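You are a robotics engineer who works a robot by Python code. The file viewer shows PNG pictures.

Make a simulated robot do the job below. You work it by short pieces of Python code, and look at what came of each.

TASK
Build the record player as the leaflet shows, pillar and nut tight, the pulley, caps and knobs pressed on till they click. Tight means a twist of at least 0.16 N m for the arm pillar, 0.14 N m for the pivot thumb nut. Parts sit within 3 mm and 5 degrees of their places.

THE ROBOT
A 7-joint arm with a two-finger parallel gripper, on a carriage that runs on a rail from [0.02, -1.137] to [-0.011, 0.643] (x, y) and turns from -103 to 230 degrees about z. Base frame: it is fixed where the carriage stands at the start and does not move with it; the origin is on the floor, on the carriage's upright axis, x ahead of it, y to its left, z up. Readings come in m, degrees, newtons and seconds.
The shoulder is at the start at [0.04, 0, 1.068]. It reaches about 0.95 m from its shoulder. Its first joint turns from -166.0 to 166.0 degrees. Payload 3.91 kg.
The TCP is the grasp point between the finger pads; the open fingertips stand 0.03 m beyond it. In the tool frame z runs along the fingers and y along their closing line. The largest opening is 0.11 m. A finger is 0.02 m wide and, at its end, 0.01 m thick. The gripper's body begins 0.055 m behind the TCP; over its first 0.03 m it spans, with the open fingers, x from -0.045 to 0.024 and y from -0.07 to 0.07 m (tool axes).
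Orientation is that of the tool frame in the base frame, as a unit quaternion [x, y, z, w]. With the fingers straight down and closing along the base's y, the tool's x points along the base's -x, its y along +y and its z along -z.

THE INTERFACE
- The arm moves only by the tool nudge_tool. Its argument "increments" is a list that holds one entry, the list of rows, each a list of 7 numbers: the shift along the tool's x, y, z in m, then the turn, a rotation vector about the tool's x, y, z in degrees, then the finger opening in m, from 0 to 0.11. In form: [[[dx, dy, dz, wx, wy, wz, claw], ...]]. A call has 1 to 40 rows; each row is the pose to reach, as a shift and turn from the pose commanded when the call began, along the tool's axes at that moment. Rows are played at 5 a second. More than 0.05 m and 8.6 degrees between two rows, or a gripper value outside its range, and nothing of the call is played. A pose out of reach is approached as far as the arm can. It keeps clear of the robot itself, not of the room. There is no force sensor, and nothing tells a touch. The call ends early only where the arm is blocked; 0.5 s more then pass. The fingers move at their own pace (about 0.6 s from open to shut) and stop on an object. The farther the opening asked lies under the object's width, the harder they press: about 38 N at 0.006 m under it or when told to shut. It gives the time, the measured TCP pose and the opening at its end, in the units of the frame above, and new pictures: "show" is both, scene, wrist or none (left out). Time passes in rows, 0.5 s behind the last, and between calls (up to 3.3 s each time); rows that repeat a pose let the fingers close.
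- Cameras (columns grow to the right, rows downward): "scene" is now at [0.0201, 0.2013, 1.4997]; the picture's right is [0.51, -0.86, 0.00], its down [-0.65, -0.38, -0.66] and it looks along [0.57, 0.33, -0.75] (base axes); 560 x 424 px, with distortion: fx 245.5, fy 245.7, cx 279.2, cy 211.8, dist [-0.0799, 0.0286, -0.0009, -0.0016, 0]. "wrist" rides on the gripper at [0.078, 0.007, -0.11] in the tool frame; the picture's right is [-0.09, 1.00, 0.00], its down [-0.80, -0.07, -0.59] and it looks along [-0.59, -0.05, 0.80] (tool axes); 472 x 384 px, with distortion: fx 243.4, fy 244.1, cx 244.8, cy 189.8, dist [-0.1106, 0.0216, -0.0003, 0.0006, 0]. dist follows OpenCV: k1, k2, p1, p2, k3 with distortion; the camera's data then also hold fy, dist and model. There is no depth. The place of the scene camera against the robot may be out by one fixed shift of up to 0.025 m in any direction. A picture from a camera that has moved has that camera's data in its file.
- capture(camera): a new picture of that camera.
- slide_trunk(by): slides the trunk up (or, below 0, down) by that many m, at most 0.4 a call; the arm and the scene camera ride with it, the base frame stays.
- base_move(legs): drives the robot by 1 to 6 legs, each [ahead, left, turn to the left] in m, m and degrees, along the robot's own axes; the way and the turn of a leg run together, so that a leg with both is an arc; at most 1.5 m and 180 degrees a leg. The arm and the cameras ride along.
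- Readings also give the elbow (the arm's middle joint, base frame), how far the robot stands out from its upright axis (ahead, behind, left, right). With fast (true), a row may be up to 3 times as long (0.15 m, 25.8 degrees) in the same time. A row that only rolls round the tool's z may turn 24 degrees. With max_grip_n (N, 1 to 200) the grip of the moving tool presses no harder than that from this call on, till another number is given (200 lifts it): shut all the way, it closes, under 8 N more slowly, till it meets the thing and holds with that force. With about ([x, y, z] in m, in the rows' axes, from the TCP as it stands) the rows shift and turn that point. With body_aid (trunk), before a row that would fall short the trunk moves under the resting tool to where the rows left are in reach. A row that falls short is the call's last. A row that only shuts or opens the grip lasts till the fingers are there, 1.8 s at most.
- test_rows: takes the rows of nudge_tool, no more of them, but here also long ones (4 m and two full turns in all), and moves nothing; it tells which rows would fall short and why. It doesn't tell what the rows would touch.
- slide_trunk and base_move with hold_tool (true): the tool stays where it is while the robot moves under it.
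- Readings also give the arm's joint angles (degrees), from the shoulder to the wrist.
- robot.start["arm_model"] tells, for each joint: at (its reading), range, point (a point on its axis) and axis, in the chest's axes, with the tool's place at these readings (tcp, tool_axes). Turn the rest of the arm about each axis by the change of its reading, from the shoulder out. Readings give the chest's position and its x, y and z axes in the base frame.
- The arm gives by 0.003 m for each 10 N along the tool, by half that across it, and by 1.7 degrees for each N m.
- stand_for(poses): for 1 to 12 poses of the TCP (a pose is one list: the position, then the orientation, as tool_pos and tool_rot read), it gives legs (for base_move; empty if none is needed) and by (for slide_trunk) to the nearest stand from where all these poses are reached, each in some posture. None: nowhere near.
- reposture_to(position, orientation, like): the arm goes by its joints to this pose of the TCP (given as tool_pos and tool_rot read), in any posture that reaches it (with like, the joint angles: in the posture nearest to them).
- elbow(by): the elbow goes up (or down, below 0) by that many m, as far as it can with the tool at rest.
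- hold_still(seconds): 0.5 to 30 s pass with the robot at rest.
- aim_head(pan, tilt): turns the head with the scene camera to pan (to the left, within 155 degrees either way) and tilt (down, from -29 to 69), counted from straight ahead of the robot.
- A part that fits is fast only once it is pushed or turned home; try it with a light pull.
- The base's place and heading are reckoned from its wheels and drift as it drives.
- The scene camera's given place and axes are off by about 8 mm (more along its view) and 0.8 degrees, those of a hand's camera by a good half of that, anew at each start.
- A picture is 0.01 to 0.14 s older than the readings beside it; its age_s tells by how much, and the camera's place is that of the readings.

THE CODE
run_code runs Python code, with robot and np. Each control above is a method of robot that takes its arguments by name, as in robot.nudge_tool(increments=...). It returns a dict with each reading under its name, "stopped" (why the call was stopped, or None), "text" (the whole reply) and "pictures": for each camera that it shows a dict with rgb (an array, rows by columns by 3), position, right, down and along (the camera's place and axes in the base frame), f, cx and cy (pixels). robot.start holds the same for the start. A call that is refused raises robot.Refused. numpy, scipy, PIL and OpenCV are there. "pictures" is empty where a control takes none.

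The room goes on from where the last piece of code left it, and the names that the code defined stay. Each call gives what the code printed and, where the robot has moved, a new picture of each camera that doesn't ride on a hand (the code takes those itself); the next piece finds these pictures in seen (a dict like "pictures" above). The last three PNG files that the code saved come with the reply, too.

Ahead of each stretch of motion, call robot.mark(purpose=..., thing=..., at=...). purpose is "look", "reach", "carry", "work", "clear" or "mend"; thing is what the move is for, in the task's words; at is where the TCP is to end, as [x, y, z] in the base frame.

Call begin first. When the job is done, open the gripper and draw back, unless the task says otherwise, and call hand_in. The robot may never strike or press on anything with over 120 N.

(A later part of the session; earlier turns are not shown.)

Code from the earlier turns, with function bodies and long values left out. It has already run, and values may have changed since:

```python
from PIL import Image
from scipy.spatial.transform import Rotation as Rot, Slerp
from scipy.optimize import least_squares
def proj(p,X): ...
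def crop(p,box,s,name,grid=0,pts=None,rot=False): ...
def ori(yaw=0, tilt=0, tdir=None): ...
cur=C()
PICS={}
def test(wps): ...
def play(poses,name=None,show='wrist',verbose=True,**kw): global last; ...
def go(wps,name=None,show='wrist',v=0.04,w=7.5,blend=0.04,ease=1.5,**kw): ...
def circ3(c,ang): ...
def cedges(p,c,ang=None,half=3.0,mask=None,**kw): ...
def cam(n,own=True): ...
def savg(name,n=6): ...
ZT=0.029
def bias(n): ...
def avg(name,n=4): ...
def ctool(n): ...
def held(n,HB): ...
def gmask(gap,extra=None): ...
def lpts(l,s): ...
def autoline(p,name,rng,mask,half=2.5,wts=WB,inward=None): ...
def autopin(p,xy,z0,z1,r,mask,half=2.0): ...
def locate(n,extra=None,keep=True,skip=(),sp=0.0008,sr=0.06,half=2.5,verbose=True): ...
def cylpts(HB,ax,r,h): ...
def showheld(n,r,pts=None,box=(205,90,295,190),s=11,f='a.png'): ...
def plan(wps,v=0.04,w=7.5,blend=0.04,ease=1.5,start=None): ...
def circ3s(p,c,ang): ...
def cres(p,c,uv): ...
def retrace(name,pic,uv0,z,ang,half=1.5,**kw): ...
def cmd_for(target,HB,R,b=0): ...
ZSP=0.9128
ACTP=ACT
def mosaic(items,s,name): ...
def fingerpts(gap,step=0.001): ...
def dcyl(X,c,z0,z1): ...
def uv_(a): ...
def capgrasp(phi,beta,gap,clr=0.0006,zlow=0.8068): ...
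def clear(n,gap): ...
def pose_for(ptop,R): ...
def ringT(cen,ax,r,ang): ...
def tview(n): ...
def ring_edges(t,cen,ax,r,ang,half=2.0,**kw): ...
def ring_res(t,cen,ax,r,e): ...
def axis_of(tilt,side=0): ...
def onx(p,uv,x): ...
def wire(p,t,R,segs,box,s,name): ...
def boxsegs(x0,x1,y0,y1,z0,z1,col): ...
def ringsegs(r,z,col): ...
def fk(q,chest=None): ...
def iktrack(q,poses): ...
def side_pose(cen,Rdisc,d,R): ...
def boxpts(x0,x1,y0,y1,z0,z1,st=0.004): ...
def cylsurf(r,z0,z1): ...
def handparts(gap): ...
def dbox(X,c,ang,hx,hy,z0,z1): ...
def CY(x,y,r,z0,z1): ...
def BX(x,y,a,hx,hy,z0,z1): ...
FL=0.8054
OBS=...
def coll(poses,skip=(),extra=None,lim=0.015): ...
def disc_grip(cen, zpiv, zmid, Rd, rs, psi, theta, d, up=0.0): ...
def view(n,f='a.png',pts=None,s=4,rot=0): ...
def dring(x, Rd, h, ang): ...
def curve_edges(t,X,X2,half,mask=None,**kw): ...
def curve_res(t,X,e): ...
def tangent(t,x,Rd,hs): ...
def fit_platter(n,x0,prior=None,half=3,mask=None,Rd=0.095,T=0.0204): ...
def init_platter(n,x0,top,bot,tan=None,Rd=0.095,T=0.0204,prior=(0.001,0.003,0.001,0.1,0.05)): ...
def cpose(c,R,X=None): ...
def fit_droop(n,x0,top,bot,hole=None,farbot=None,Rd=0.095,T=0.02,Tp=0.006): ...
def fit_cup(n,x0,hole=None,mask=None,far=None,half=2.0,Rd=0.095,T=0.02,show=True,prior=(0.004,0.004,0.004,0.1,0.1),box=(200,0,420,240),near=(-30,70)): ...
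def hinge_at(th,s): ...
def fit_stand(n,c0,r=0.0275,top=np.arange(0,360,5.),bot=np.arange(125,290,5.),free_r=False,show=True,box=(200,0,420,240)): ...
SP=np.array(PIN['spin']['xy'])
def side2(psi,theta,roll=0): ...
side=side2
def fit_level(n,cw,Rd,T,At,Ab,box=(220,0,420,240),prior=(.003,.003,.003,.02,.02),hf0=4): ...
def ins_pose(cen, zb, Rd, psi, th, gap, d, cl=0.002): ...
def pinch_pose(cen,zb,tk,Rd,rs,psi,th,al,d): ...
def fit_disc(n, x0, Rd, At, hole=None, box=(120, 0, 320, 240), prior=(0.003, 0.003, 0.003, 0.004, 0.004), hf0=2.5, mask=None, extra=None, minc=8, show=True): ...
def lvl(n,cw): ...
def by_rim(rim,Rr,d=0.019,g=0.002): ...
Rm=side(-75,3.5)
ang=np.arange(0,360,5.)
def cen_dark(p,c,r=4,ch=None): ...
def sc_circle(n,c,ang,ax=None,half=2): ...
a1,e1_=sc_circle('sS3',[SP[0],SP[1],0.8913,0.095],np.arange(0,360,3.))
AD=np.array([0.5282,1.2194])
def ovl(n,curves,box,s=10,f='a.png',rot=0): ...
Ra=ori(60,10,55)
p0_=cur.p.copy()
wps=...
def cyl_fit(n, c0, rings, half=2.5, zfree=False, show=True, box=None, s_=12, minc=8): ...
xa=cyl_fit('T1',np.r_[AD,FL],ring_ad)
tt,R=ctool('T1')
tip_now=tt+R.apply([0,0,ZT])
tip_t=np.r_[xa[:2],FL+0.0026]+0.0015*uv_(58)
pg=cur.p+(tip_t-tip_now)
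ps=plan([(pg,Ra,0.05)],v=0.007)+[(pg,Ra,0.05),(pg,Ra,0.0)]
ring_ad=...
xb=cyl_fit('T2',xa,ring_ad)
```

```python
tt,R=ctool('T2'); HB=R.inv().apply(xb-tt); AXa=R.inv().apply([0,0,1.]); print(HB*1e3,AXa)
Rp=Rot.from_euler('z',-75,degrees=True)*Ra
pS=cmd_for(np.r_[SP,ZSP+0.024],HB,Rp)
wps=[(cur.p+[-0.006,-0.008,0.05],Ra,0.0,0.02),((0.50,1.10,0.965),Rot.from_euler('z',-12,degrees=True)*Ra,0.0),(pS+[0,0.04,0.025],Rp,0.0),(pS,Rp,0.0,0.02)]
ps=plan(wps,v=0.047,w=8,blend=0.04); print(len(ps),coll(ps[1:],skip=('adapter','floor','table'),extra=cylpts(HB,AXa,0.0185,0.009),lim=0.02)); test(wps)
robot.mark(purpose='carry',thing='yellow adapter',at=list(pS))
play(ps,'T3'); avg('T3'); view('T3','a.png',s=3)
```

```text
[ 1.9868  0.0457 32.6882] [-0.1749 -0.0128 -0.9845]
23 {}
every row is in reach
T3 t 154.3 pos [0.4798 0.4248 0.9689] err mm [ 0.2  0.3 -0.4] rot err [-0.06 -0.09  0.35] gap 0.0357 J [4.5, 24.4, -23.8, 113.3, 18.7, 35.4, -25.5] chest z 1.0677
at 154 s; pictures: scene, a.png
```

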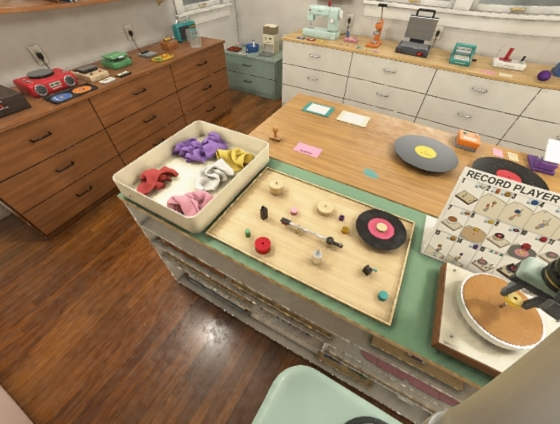

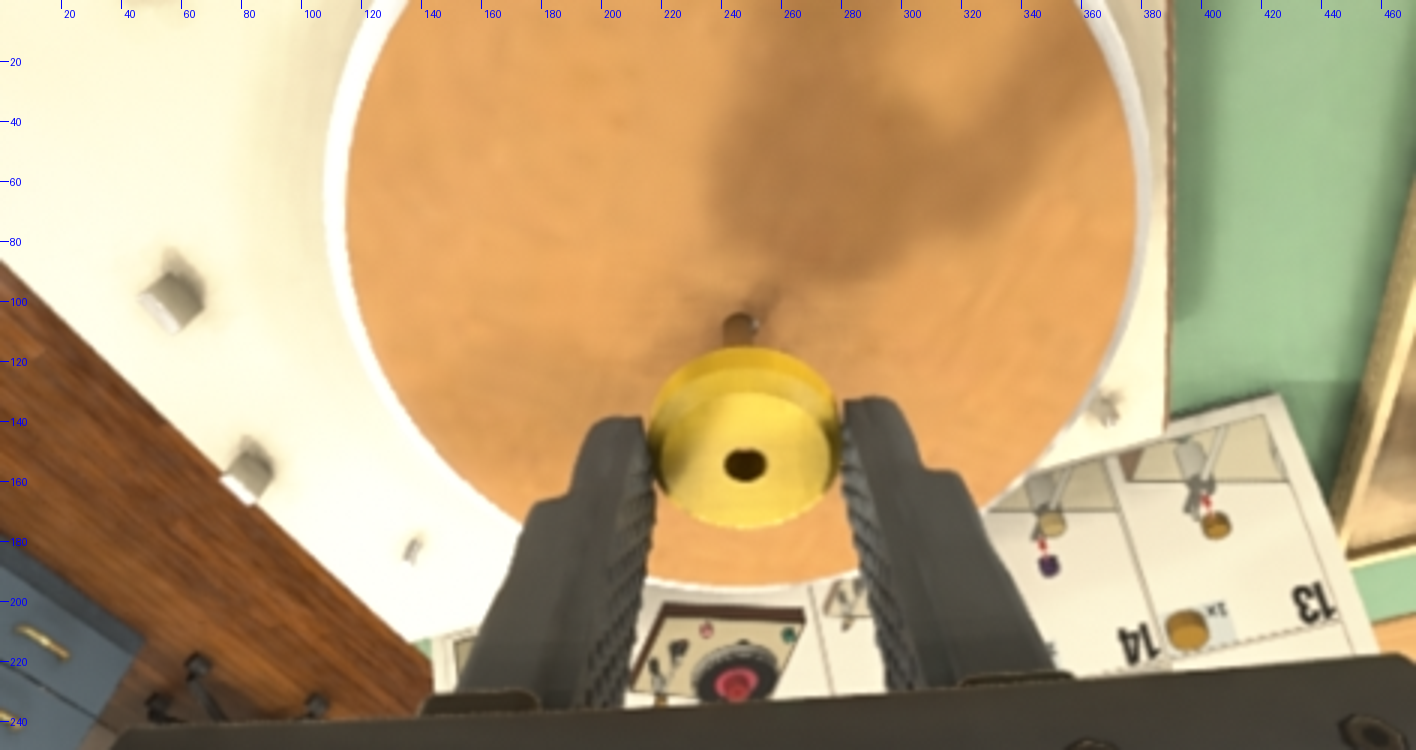

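```python
ACT=dict(lines={'plleft':ACTP['lines']['plleft'],'plright':ACTP['lines']['plright']},pins={'spin':(0.896,0.903)},circ={})
HX=[cylpts(HB,AXa,0.0185,0.009)]
O=locate('T3',HX,keep=False)
p=cam('T3'); mk=gmask(0.036,HX)
for nm,z,r in (('platter',0.8913,0.095),('mat',0.8943,0.09)):
    x=np.array([SP[0],SP[1],r])
    for it in range(2):
        e=cedges(p,[x[0],x[1],z,x[2]],np.arange(0,360,3.),2.0,mask=mk,minc=10)
        s=least_squares(lambda x:cres(p,[x[0],x[1],z,x[2]],e),x,x_scale=1e-3,loss='cauchy',f_scale=0.2); x=s.x
    print(nm,x,len(e),cres(p,[x[0],x[1],z,x[2]],e).std())
hb=held('T3',HB); xc=cyl_fit('T3',hb,[(a,b,np.array(c_)-75) for a,b,c_ in ring_ad],show=False); print('held',hb,'fit',xc,'off',(xc[:2]-SP)*1e3)
showheld('T3',0.0185,pts=[circ3([*SP,0.8943,0.0033],np.arange(0,360,30.))])
```

```text
locate T3 [-0.    0.01  0.  ] [-0.    0.01  0.01] sd [0.8  0.24 0.2 ] {'dp': (6, 0.1), 'plleft': (31, 0.5), 'plright': (41, 0.6)} track [ 1.06  0.96 -1.21]
platter [0.4832 0.4229 0.095 ] 52 0.7033773275463452
mat [0.4832 0.4238 0.0897] 64 0.5413723390744128
T3 fit [0.4845 0.4241 0.9356] n [18, 15, 22] cost 24.9 res [-0.24, -0.46, -0.1]
held [0.4842 0.4242 0.9356] fit [0.4845 0.4241 0.9356] off [1.3921 0.927 ]
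at 154 s; pictures: a.png
```

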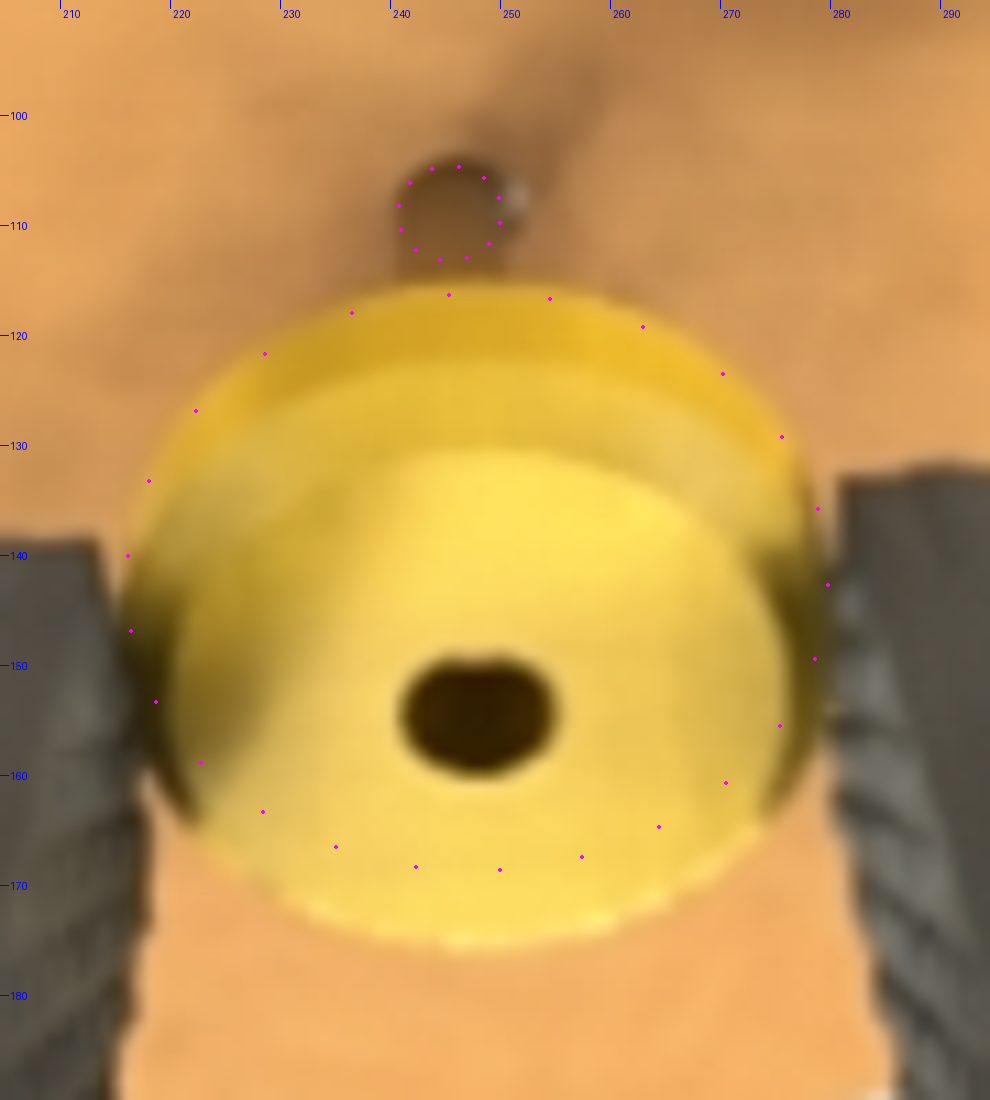

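```python
pa_=cur.p.copy(); d_=np.array([-0.0011,-0.0009,0])
z_eng=ZSP-0.008-hb[2]
robot.mark(purpose='carry',thing='yellow adapter',at=list(pa_+d_+[0,0,0.8945-hb[2]]))
go([(pa_+d_+[0,0,-0.017],Rp,0.0,0.009),(pa_+d_+[0,0,z_eng],Rp,0.0,0.004)],'T4',blend=0.003); avg('T4')
O=locate('T4',HX,keep=False); hb=held('T4',HB); xc=cyl_fit('T4',hb,[(a,b,np.array(c_)-75) for a,b,c_ in ring_ad]); print('held',hb,'fit',xc,'off',(xc[:2]-SP)*1e3)
```

```text
T4 t 156.0 pos [0.4794 0.424  0.9371] err mm [ 0.9  0.4 -1.4] rot err [-0.19 -0.3   0.23] gap 0.0357 J [6.5, 27.2, -21.6, 114.7, 21.1, 31.0, -27.9] chest z 1.0677
locate T4 [-0.01  0.17  0.3 ] [ 0.   -0.    0.01] sd [0.8  0.23 0.18] {'dp': (6, 0.2), 'plleft': (30, 0.7), 'plright': (36, 0.2)} track [ 0.03  1.02 -0.68]
T4 fit [0.4824 0.4232 0.9053] n [18, 14, 21] cost 29.9 res [-0.0, -0.62, -0.09]
held [0.4821 0.4232 0.9053] fit [0.4824 0.4232 0.9053] off [-0.6555  0.0626]
at 156 s; pictures: scene, a.png
```

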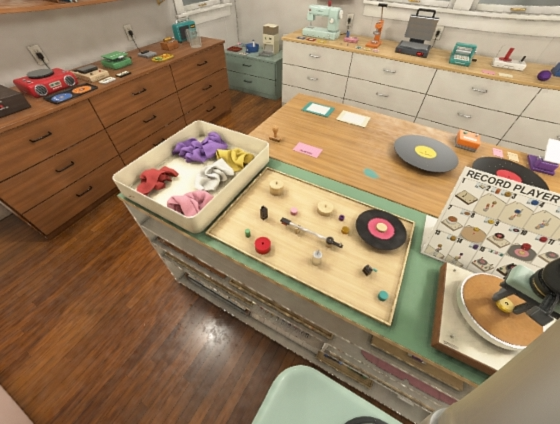

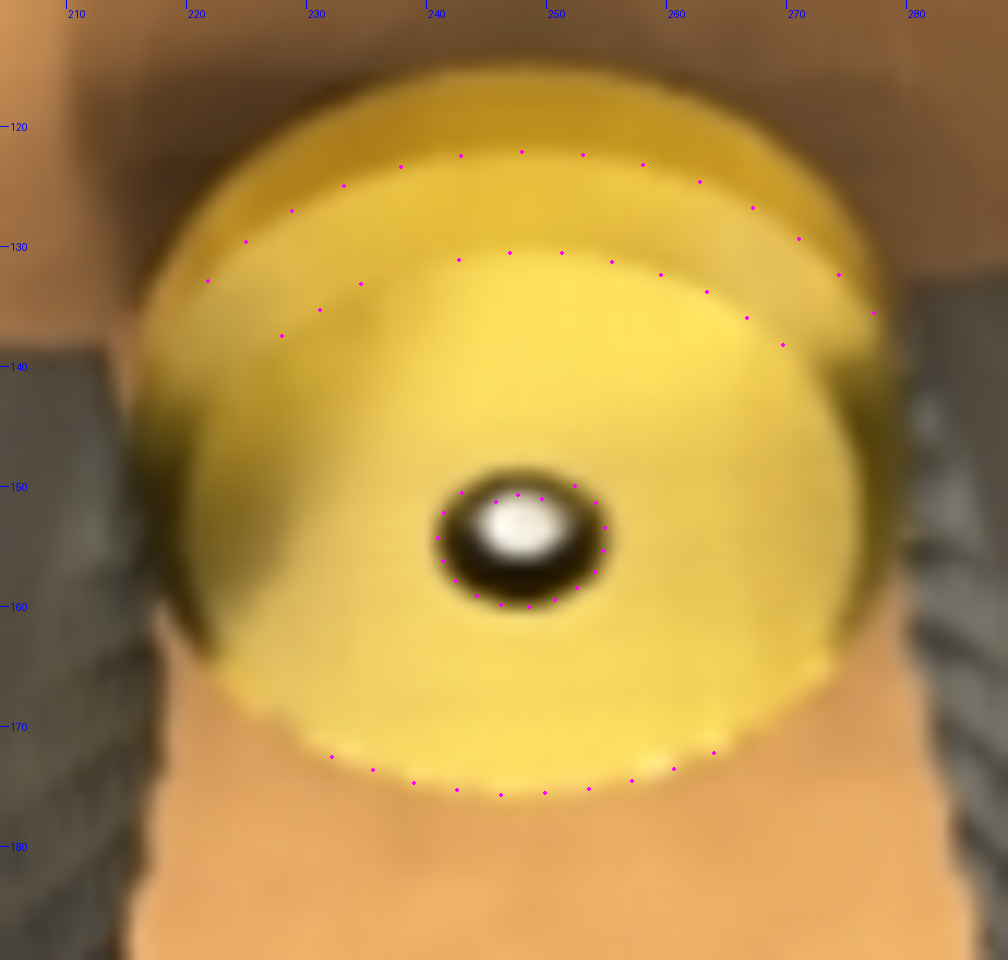

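```python
REC=np.array([0.635,0.7567]); ZRB=0.828
OBS['adapter']=CY(SP[0],SP[1],0.0185,0.8943,0.9033)
for psi in (-40,-30,-20,-10,0,10,20):
    for th in (26,32,38):
        a_,Ra_=ins_pose(REC,ZRB,0.087,psi,th,0.05,0.012); b_,_=ins_pose(REC,ZRB,0.087,psi,th,0.05,-0.015); c_,Rc,g_=pinch_pose(REC,ZRB,0.002,0.087,0.0275,psi,th-5,12,0.019)
        print(psi,th,coll([(a_,Ra_,0.05),(b_,Ra_,0.05),(c_,Rc,g_)],skip=('rec','table',('fing','floor')),lim=0.016))
```

```text
-40 26 {'body-pivot': -5.7, 'body-tail': -4.3, 'body-tube': -1.7, 'body-tstud': -0.9, 'fing-tstud': 1.0, 'flange-pstud': 4.8, 'wrist-pstud': 5.2, 'lump-pivot': 9.2, 'flange-pivot': 10.3, 'fing-tail': 10.9, 'flange-tube': 12.3, 'fing-pivot': 13.1, 'lump-tube': 14.1, 'flange-pillar': 15.8}
-40 32 {'body-tstud': -2.5, 'body-tail': 0.7, 'body-pivot': 2.3, 'fing-tstud': 6.3, 'body-tube': 6.9}
-40 38 {'body-tstud': -1.5, 'body-tail': 10.4, 'body-pivot': 10.6, 'fing-tstud': 14.2}
-30 26 {'body-tail': -4.3, 'body-tstud': -0.9, 'flange-pstud': -0.4, 'lump-tstud': 1.4, 'fing-tstud': 2.6, 'wrist-pstud': 4.6, 'body-pivot': 5.7, 'lump-pivot': 7.1, 'lump-tail': 9.0, 'fing-tail': 9.8, 'lump-tube': 11.4, 'flange-pillar': 12.3, 'body-tube': 15.5}
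-30 32 {'body-tstud': -2.8, 'body-tail': 0.7, 'lump-tstud': 3.6, 'fing-tstud': 7.0, 'body-pivot': 7.2}
-30 38 {'body-tstud': -1.5, 'body-tail': 10.4, 'lump-tstud': 11.6, 'body-pivot': 13.5, 'fing-tstud': 14.5}
-20 26 {'lump-tstud': -1.7, 'body-tail': 7.3, 'lump-tail': 8.9, 'cam-lever': 13.6, 'body-tstud': 13.8}
-20 32 {'lump-tstud': 1.1, 'body-tail': 7.3, 'body-tstud': 13.8}
-20 38 {'lump-tstud': 10.3, 'body-tail': 12.7, 'body-tstud': 13.8}
-10 26 {'body-cue': -1.3, 'cam-lever': 5.1, 'body-lever': 7.5, 'flange-lever': 16.0}
-10 32 {'body-cue': -0.3, 'body-lever': 7.5}
-10 38 {'body-cue': 7.4, 'body-lever': 7.5}
0 26 {'body-cue': -7.2, 'body-lever': -3.7, 'fing-lever': -3.5, 'flange-lever': 2.9, 'fing-cue': 8.1, 'cam-lever': 11.6}
0 32 {'body-lever': -3.9, 'body-cue': -1.8, 'fing-lever': 2.2, 'flange-lever': 10.5, 'fing-cue': 15.3}
0 38 {'body-lever': -3.4, 'body-cue': 7.4, 'fing-lever': 10.9}
10 26 {'body-cue': -7.4, 'lump-lever': -3.8, 'body-lever': -3.7, 'fing-lever': -2.2, 'flange-lever': 1.9, 'lump-cue': 5.9, 'fing-cue': 12.4}
10 32 {'body-lever': -3.9, 'body-cue': -2.3, 'lump-lever': -0.4, 'flange-lever': 5.1, 'fing-lever': 5.9, 'lump-cue': 15.1}
10 38 {'body-lever': -3.3, 'lump-lever': 6.6, 'body-cue': 7.4, 'fing-lever': 14.6}
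20 26 {'lump-lever': -3.4, 'body-lever': 2.5, 'flange-lever': 5.5, 'lump-cue': 5.9, 'body-cue': 11.0}
20 32 {'lump-lever': -0.6, 'body-lever': 2.5, 'body-cue': 11.0, 'flange-lever': 14.3, 'lump-cue': 15.1}
20 38 {'body-lever': 2.6, 'lump-lever': 6.0, 'body-cue': 13.8}
at 156 s; pictures: none, as the robot has not moved
```

```python
PSI,TH,GI=-18,39,0.05
pa_=cur.p.copy(); pe=pa_+[0.0003,0,0.8943-hb[2]]
robot.mark(purpose='carry',thing='yellow adapter',at=list(pe))
ps=plan([(pe,Rp,0.0)],v=0.005)+[(pe,Rp,0.05),(pe,Rp,0.05)]
play(ps,'T5'); avg('T5')
O=locate('T5',HX,keep=False,verbose=False); xc=cyl_fit('T5',np.r_[SP,0.8943],[(a,b,np.array(c_)-75) for a,b,c_ in ring_ad[1:]],zfree=False); Image.open('a.png').save('b.png')
pI,RI=ins_pose(REC,ZRB,0.087,PSI,TH,GI,-0.010); pI=pI+[0,0,0.0015]
wps=[(pe+[0,0.003,0.04],Rp,0.05,0.025),((0.485,0.62,0.975),ori(35,32,-20),0.05),(pI+RI.apply([0,0,-0.06])+[0,-0.01,0.03],RI,GI),(pI+RI.apply([0,0,-0.025]),RI,GI,0.03),(pI,RI,GI,0.012)]
ps=plan(wps,v=0.045,w=8,blend=0.03); cl=coll(ps[1:],skip=('table',),lim=0.02); print(len(ps),cl); test(wps)
if abs(xc[0]-SP[0])<0.002 and min(cl.values())>4:
    robot.mark(purpose='reach',thing='record',at=list(pI))
    play(ps,'U1'); avg('U1'); view('U1','a.png',s=3,rot=-90)
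```

```text
T5 t 157.5 pos [0.4778 0.4237 0.9259] err mm [-1.   0.1 -1.6] rot err [-0.05 -0.09  0.24] gap 0.0496 J [7.1, 28.5, -21.0, 114.9, 21.6, 29.8, -28.4] chest z 1.0677
T5 fit [0.4835 0.4228 0.8943] n [15, 23] cost 19.0 res [-0.59, -0.06]
19 {'fing-rec': 9.4}
every row is in reach
U1 t 161.6 pos [0.538  0.7889 0.8717] err mm [ 0.8  0.4 -0.2] rot err [-0.06 -0.32 -0.3 ] gap 0.0496 J [-78.9, 62.8, -58.5, 122.9, -9.8, -11.4, -9.5] chest z 1.0677
at 162 s; pictures: scene, b.png, a.png
```

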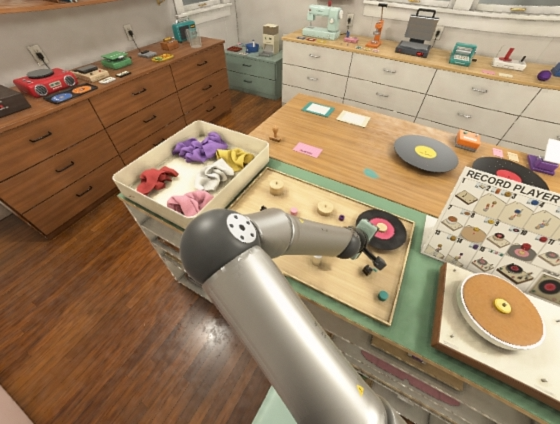

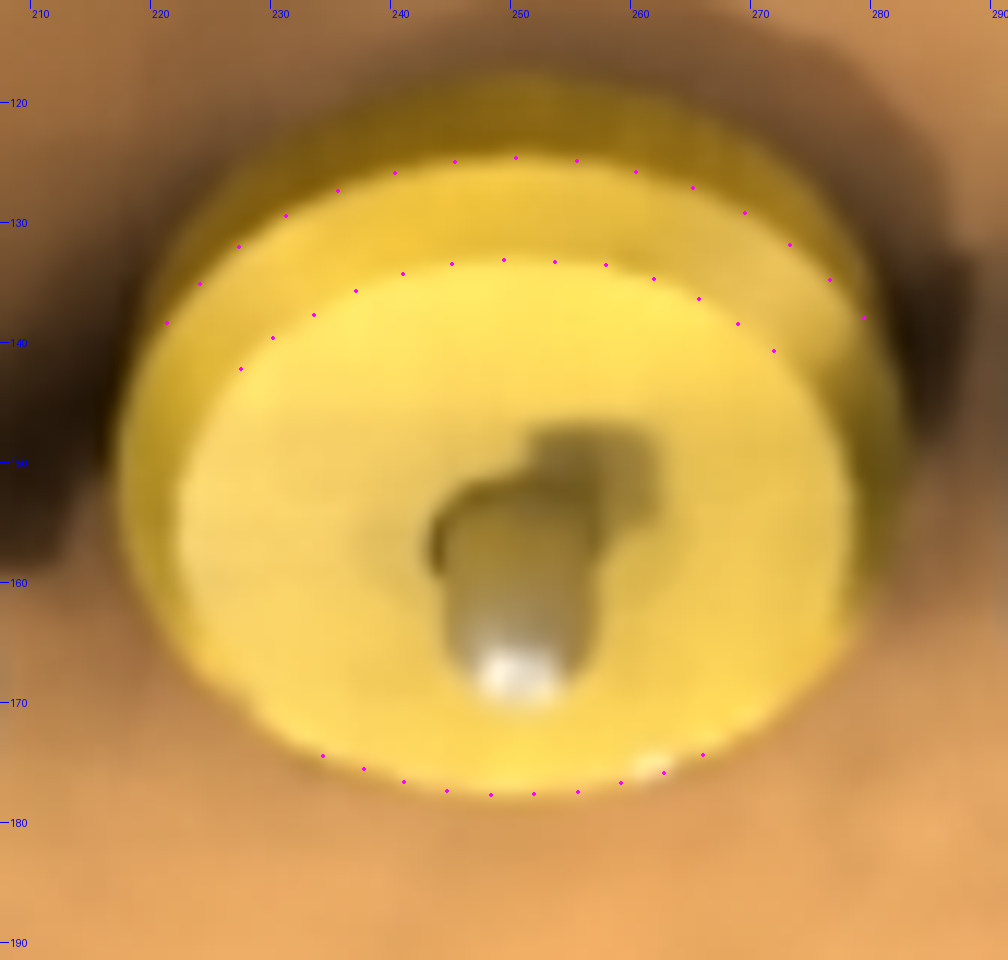

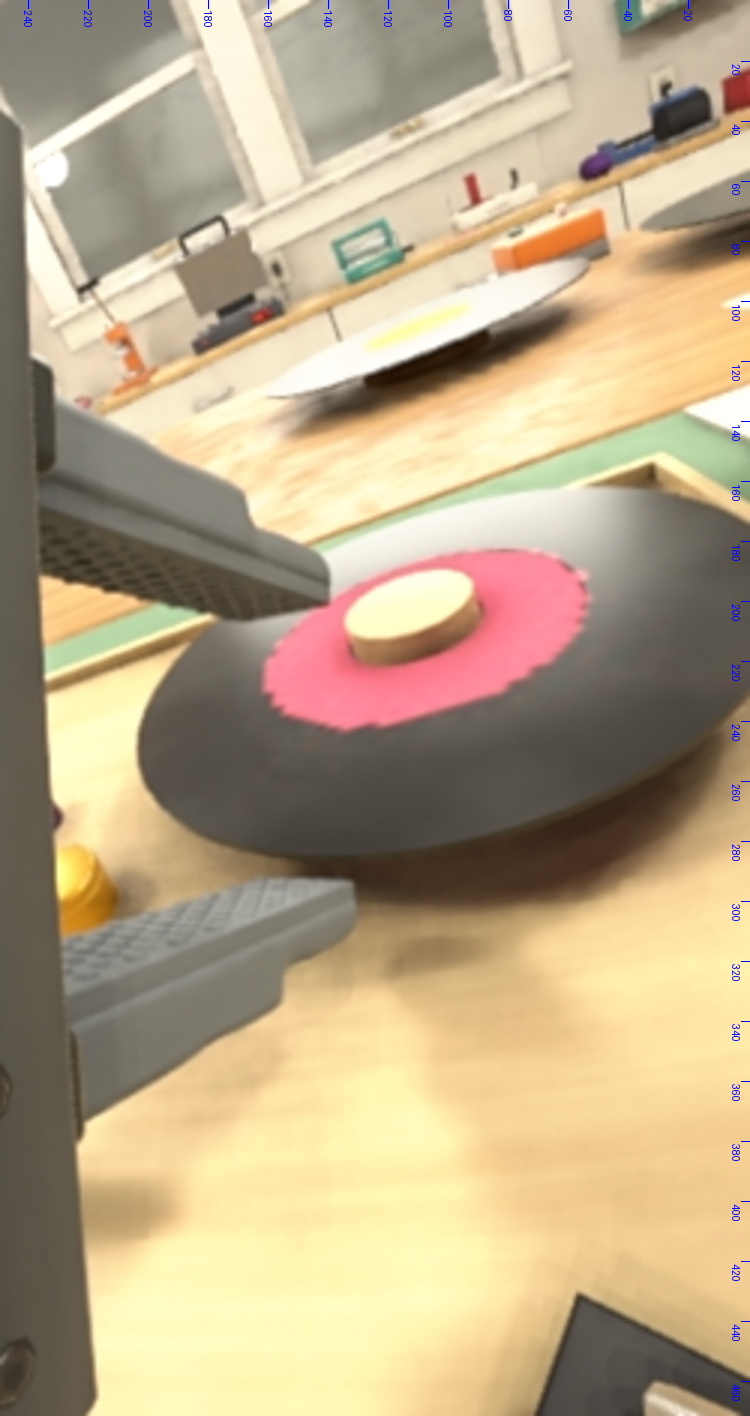

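```python
xm=fit_disc('U1',lvl('U1',np.r_[REC,0.830]),0.0875,np.r_[np.arange(-110,-70,3.),np.arange(20,66,2.),np.arange(135,210,3.)],box=(140,0,320,240),prior=(.003,.003,.003,.004,.004))
rb=dring(xm,0.0875,0.002,np.array([0.]))[0]; print('rim bottom near',rb*1e3,'pad y',24.8,'tip z 29')
pJ,_=ins_pose(REC,ZRB,0.0875,PSI,TH,GI,0.011); pK,RK,gK=pinch_pose(REC,ZRB,0.002,0.0875,0.0275,PSI,34,12,0.019)
pJ2=cur.p+RI.apply([rb[0],rb[1]+0.0024-0.0248,rb[2]-(ZT-0.011)]); offs=pJ2-pJ; print('offs',offs)
pK2=pK+offs; rimK=pK2+RK.apply([0,gK/2,ZT-0.019]); uu=uv_(PSI); R1_=side(PSI,24); R2_=side(PSI-6,13)
pL1=by_rim(rimK+0.005*uu+[0,0,0.024],R1_); pL2=by_rim(rimK+0.003*uu+[0,0,0.065],R2_)
ps=plan([(pJ2,RI,GI)],v=0.008)
sl=Slerp([0,1],Rot.concatenate([RI,RK]))
for a in (0.3,0.65,1.0): ps.append((pJ2+(pK2-pJ2)*a,sl(a),GI+(gK+0.002-GI)*a))
ps+=[(pK2,RK,0.0)]
HBr=np.array([0,0.001,0.0975]); Rm=side(-75,3.5); pS=cmd_for(np.r_[SP,ZSP+0.006],HBr,Rm)
wps=[(pL1,R1_,0.0,0.008),(pL2,R2_,0.0,0.016),((0.49,0.68,0.955),side(-55,6),0.0),(pS+[0,0,0.02],Rm,0.0,0.04),(pS,Rm,0.0,0.01)]
lift=plan(wps,v=0.04,w=6,blend=0.02,start=(pK2,RK,0.0))
RH=np.vstack([dring(np.r_[HBr,0,0],r_,0,ang) for r_ in (0.0875,0.06,0.04,0.019)])
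print(coll([(q[0]-offs,q[1],max(q[2],0.002)) for q in ps+lift[:4]],skip=('rec','table'),lim=0.015),coll(lift[4:],extra=RH,skip=('rec','table'),lim=0.02))
Q_=iktrack(last['joint angles'],ps+lift); print(Q_[::2].round(0)); print([fk(q)[2][3].round(2) for q in Q_[::4]]); test([(pK2,RK,0.01)]+wps)
```

```text
U1 tool [  1.5265 -33.0217 106.8583] [38.5901  0.6402] cost 21.6 54 world [0.6357 0.7558 0.8297] axis [-0.0008 -0.0082  1.    ] sd [0.32 0.17 0.67]
rim bottom near [ 1.1889 23.118  39.7131] pad y 24.8 tip z 29
offs [ 0.0002 -0.0013  0.0005]
{'fing-floor': 7.8, 'lump-tstud': 12.1} {'held-leaflet': 10.0, 'held-adapter': 14.3, 'fing-platter': 16.1, 'held-spindle': 16.4, 'held-platter': 19.2}
[[-78.  62. -58. 123. -10. -12. -10.]
 [-77.  64. -57. 121. -10. -12. -10.]
 [-76.  64. -57. 121. -10. -13.  -9.]
 [-79.  68. -60. 122.  -7. -14.  -8.]
 [-80.  70. -61. 122.  -5. -15.  -8.]
 [-84.  75. -64. 123.  -1. -16.  -7.]
 [-89.  83. -69. 123.   5. -13.  -5.]
 [-94.  91. -74. 122.  11.  -4.  -2.]
 [-94.  93. -76. 123.  12.   7.  -1.]
 [-94.  95. -78. 123.  13.  18.   0.]
 [-90.  97. -78. 125.  13.  23.   1.]
 [-82.  98. -78. 126.  14.  22.   2.]
 [-76. 101. -76. 126.  15.  22.   3.]
 [-76. 102. -75. 125.  16.  23.   4.]]
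[array([0.13, 0.96, 1.23]), array([0.15, 0.96, 1.21]), array([0.12, 0.98, 1.18]), array([0.07, 1.  , 1.1 ]), array([0.04, 1.01, 1.04]), array([0.07, 1.  , 1.02]), array([0.16, 0.98, 0.99])]
every row is in reach
at 162 s; pictures: scene, a.png
```

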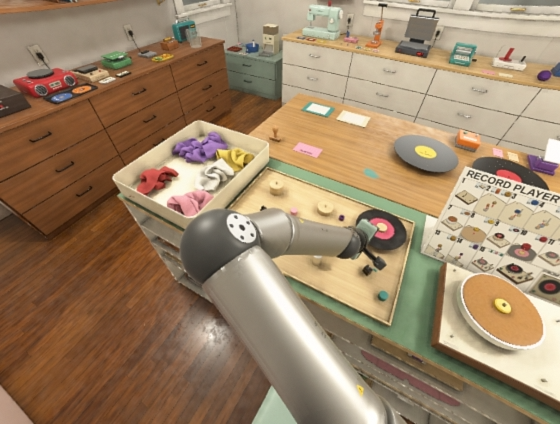

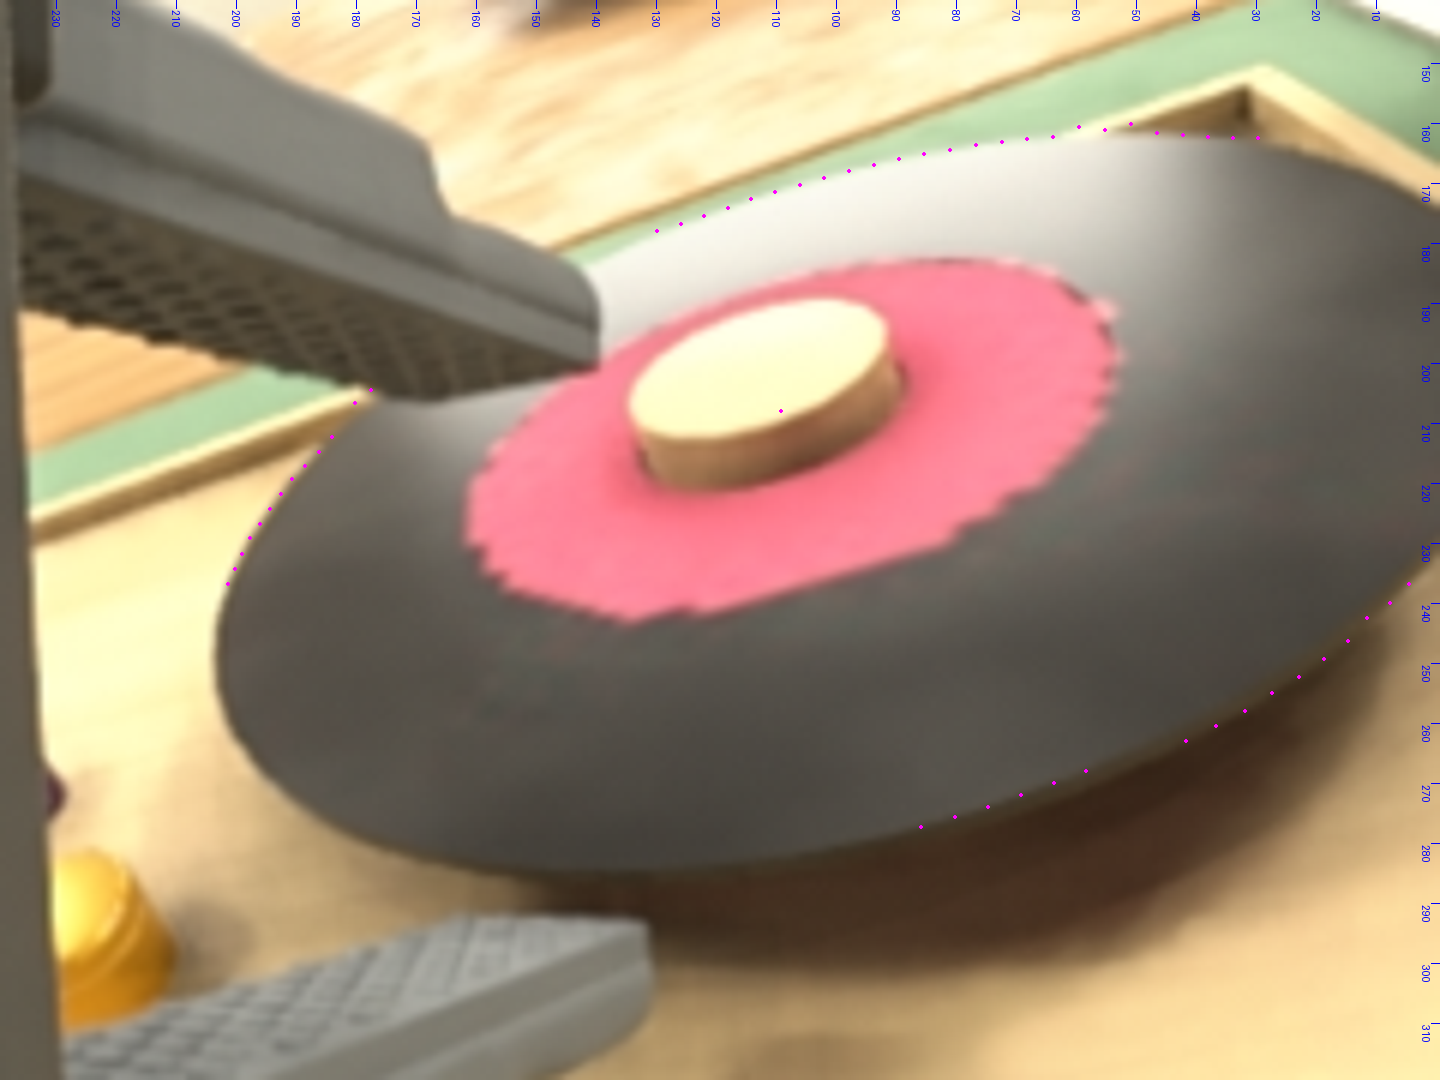

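```python
robot.mark(purpose='reach',thing='record',at=list(pK2)); play(ps,'U2'); avg('U2')
x0=np.r_[0,0,0,np.radians(20),0]; x0[:3]=np.array([0,0.003,0.010])-dring(x0,0.0875,0,np.array([0.]))[0]
xs2=fit_disc('U2',x0,0.0875,np.r_[np.arange(-66,-40,2.),np.arange(15,66,2.),np.arange(140,182,3.),np.arange(190,225,3.)],prior=(.003,.003,.003,.05,.05),hf0=3,box=(160,0,290,240),minc=6)
print('near top',dring(xs2,0.0875,0,np.array([0.]))*1e3)
wps=[(pL1,R1_,0.0,0.008),(pL2+[-0.008,0.004,0],R2_,0.0,0.016),((0.47,0.71,0.96),side(-55,6),0.0),(pS+[0,0,0.02],Rm,0.0,0.04),(pS,Rm,0.0,0.01)]
lift=plan(wps,v=0.04,w=6,blend=0.02); print([coll([q],extra=RH,skip=('rec','table'),lim=0.02) for q in lift[3:]])
```

```text
U2 t 164.1 pos [0.5483 0.7839 0.8643] err mm [-0.8  0.5  2.2] rot err [-0.11 -1.04 -0.31] gap 0.0073 J [-81.2, 71.0, -61.5, 122.2, -4.3, -14.7, -7.7] chest z 1.0678
U2 tool [ -2.1354 -28.078   93.4954] [20.7659  1.1102] cost 6.2 54 world [0.6378 0.7569 0.8367] axis [ 0.1952 -0.0851  0.9771] sd [0.38 0.07 0.43]
near top [[-2.4393  2.9433 11.6795]]
[{'held-floor': 19.7}, {}, {}, {}, {}, {}, {}, {}, {}, {}, {}, {}, {}, {}, {'held-adapter': 17.5, 'held-spindle': 17.6, 'fing-platter': 19.2}, {'held-adapter': 14.3, 'fing-platter': 16.1, 'held-spindle': 16.4, 'held-platter': 19.2}]
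at 164 s; pictures: scene, a.png
```

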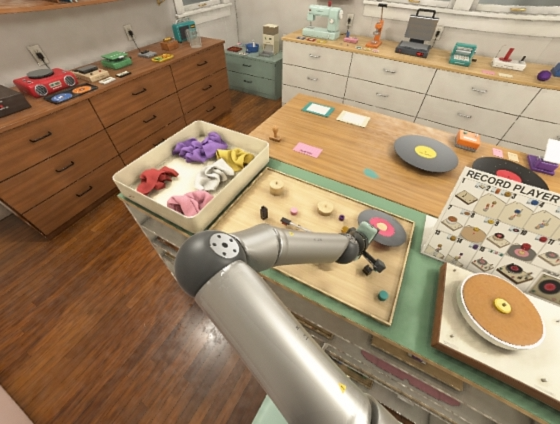

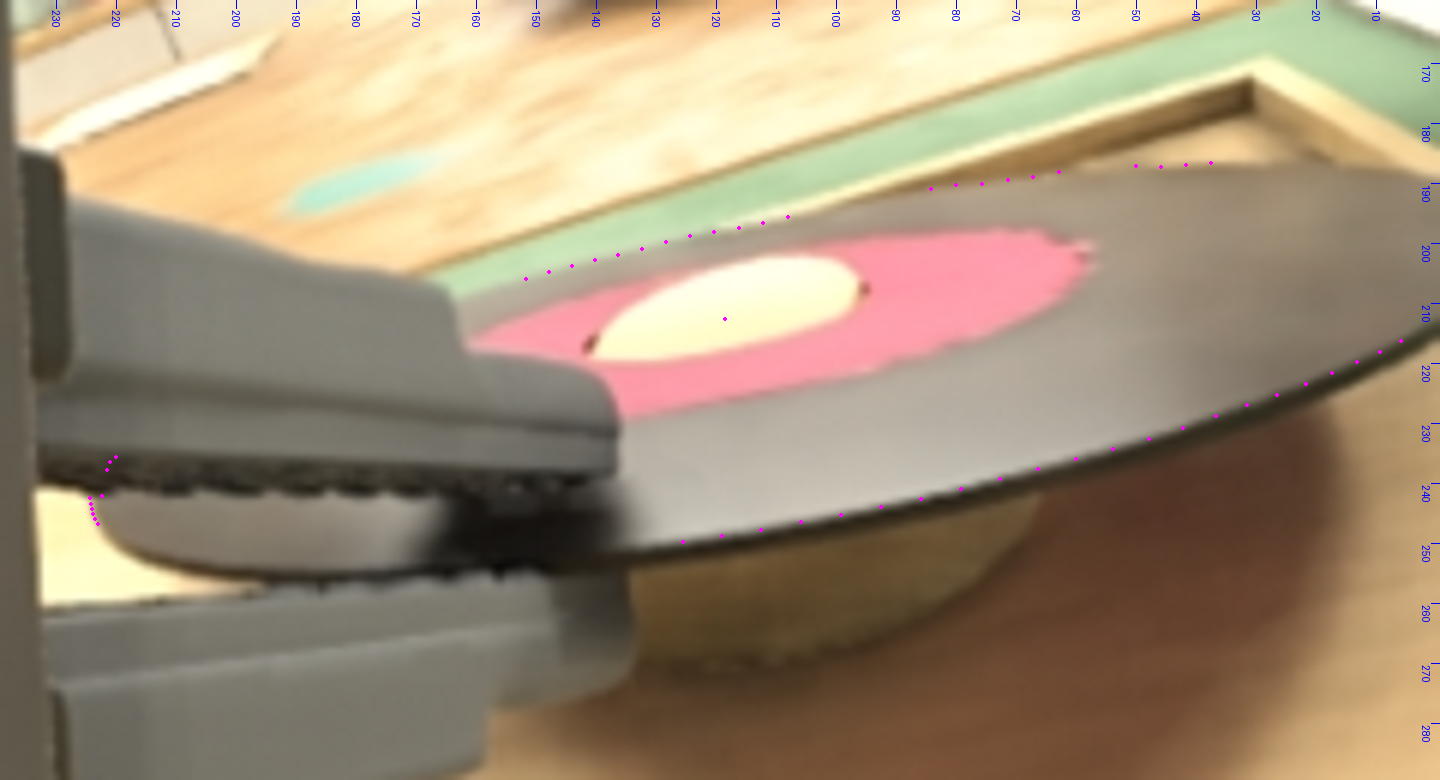

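```python
HBr=np.array([-0.0021,0.001,0.0997]); pS=cmd_for(np.r_[SP,ZSP+0.004],HBr,Rm)
wps=[(pL1,R1_,0.0,0.008),(pL2+[-0.008,0.004,0],R2_,0.0,0.016),((0.47,0.71,0.96),side(-55,6),0.0),(pS+[0,0,0.022],Rm,0.0,0.04),(pS,Rm,0.0,0.01)]
robot.mark(purpose='carry',thing='record',at=list(pS))
play(plan(wps,v=0.04,w=6,blend=0.02),'U3'); avg('U3'); savg('sU3',8); view('U3','a.png',s=3,rot=-90); crop(PICS['sU3'],(440,250,560,370),8,'b.png',grid=10)
```

```text
U3 t 168.2 pos [0.4562 0.5196 0.9246] err mm [0.9 0.9 0.7] rot err [ 0.19 -0.11 -0.04] gap 0.001 J [-76.2, 102.0, -74.8, 125.5, 15.9, 23.0, 4.6] chest z 1.0703
at 168 s; pictures: scene, a.png, b.png
```

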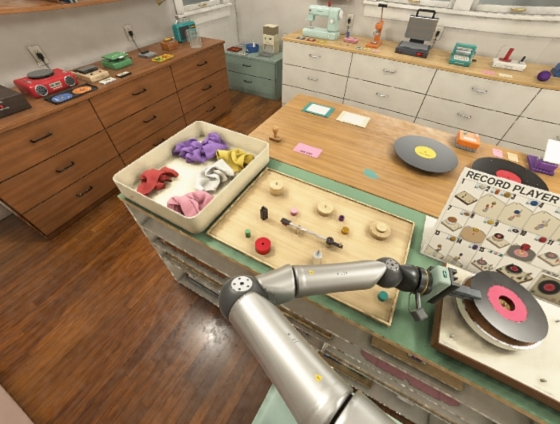

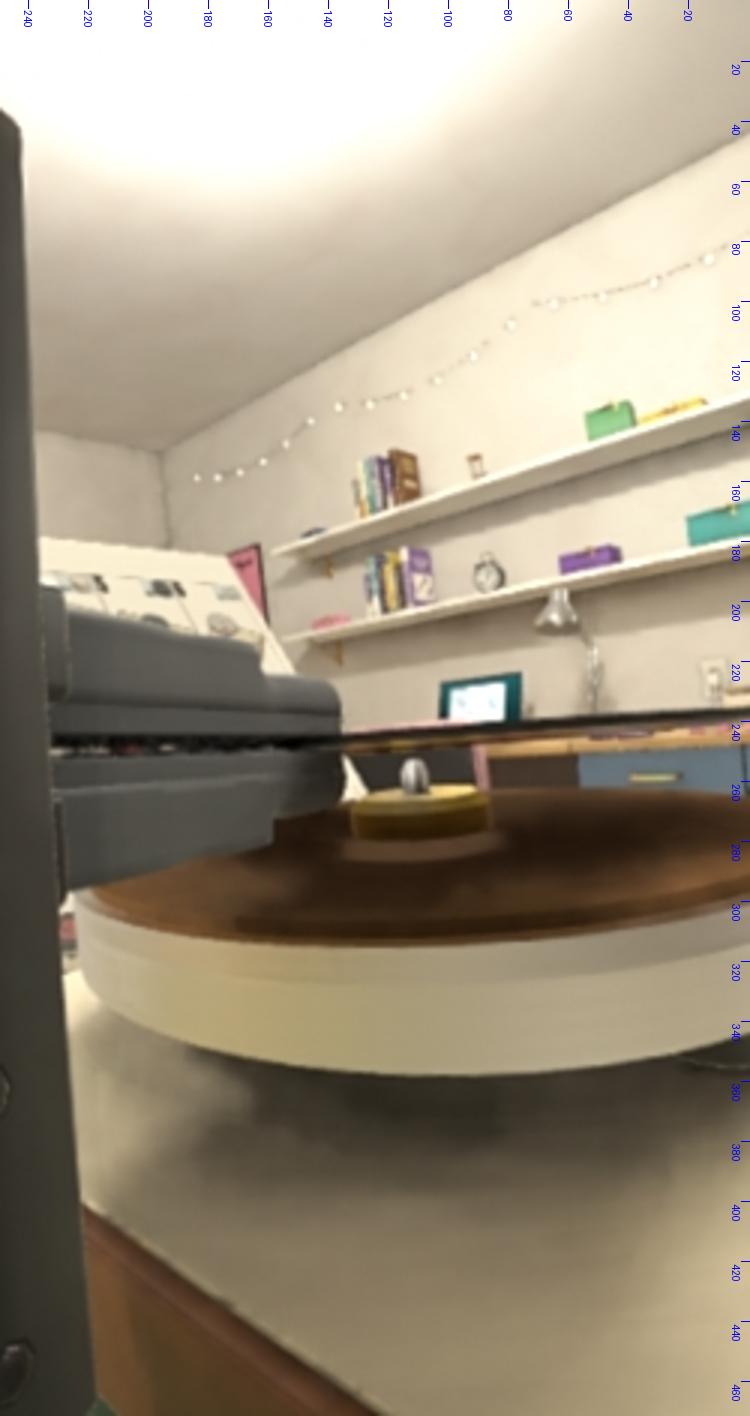

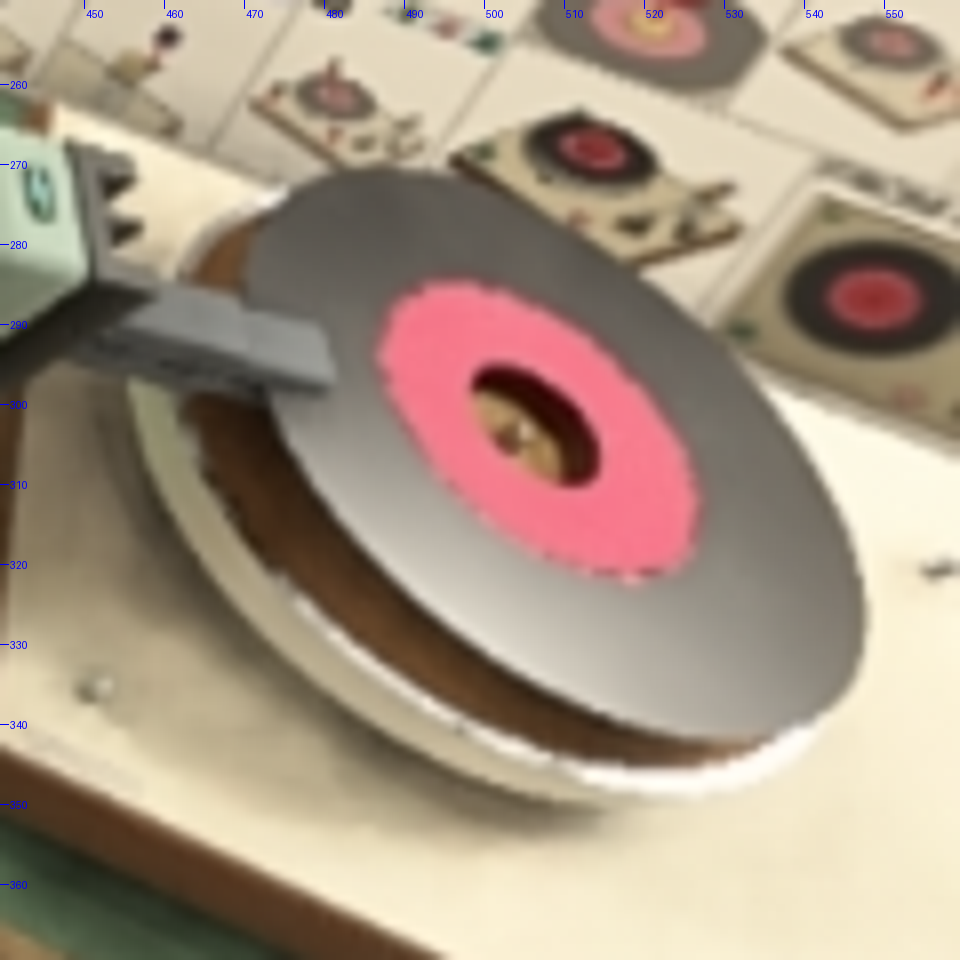

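```python
xl=fit_level('U3',np.r_[SP,0.8813],0.095,0.02,np.r_[np.arange(-40,62,2.)],np.arange(-35,58,2.),box=(230,0,380,240),prior=(.002,.002,.002,.004,.004))
tt,R=ctool('U3'); dw=tt+R.apply(xl[:3])-np.r_[SP,0.8813]; print('frame offset',dw*1e3)
hw=held('U3',HBr)-dw; print('hole by wrist',hw,(hw[:2]-SP)*1e3)
t=tview('U3'); print('spindle tip pred',proj(t,dring(xl,0,-0.0315,np.array([0.]))),'hole pred',proj(t,HBr), 'hole ends',[proj(t,dring(np.r_[HBr,0,0],0.019,0,np.arange(0,360,5.)))[:,1].__getattribute__(k)() for k in('min','max')])
a2,e2_=sc_circle('sU3',[SP[0],SP[1],hw[2]+0.0018,0.0875],np.r_[np.arange(0,80,3.),np.arange(270,360,3.)],ax=Rm.apply([0,-1,0]))
a3,e3_=sc_circle('sU3',[SP[0],SP[1]-0.002,hw[2]+0.001,0.019],np.arange(0,360,10.),ax=Rm.apply([0,-1,0]))
print('diff outline',(a2[:2]-a1[:2])*1e3,'hole',(a3[:2]-a1[:2])*1e3)
crop(PICS['U3'],(232,70,285,150),14,'b.png',grid=5); Image.open('b.png').rotate(-90,expand=True).save('b.png')
```

```text
U3 tool [ -1.0183  36.2203 101.8892] [ 3.6938 -0.1641] cost 4.8 43 40 world [0.4826 0.4234 0.8817] axis [0.0011 0.0034 1.    ] sd [0.33 0.58 0.38]
frame offset [-0.4491  0.2483  0.4213]
hole by wrist [0.4841 0.4234 0.9166] [1.0094 0.2924]
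spindle tip pred [253.1187 111.2383] hole pred [248.5892 112.8595] hole ends [np.float64(88.49935405191911), np.float64(136.32385214034716)]
sU3 [0.4829 0.4219 0.0879] 52 16.5
sU3 [0.4842 0.4209 0.0187] 36 5.4
diff outline [-0.0291  0.6609] hole [ 1.2572 -0.3651]
at 168 s; pictures: a.png, b.png
```

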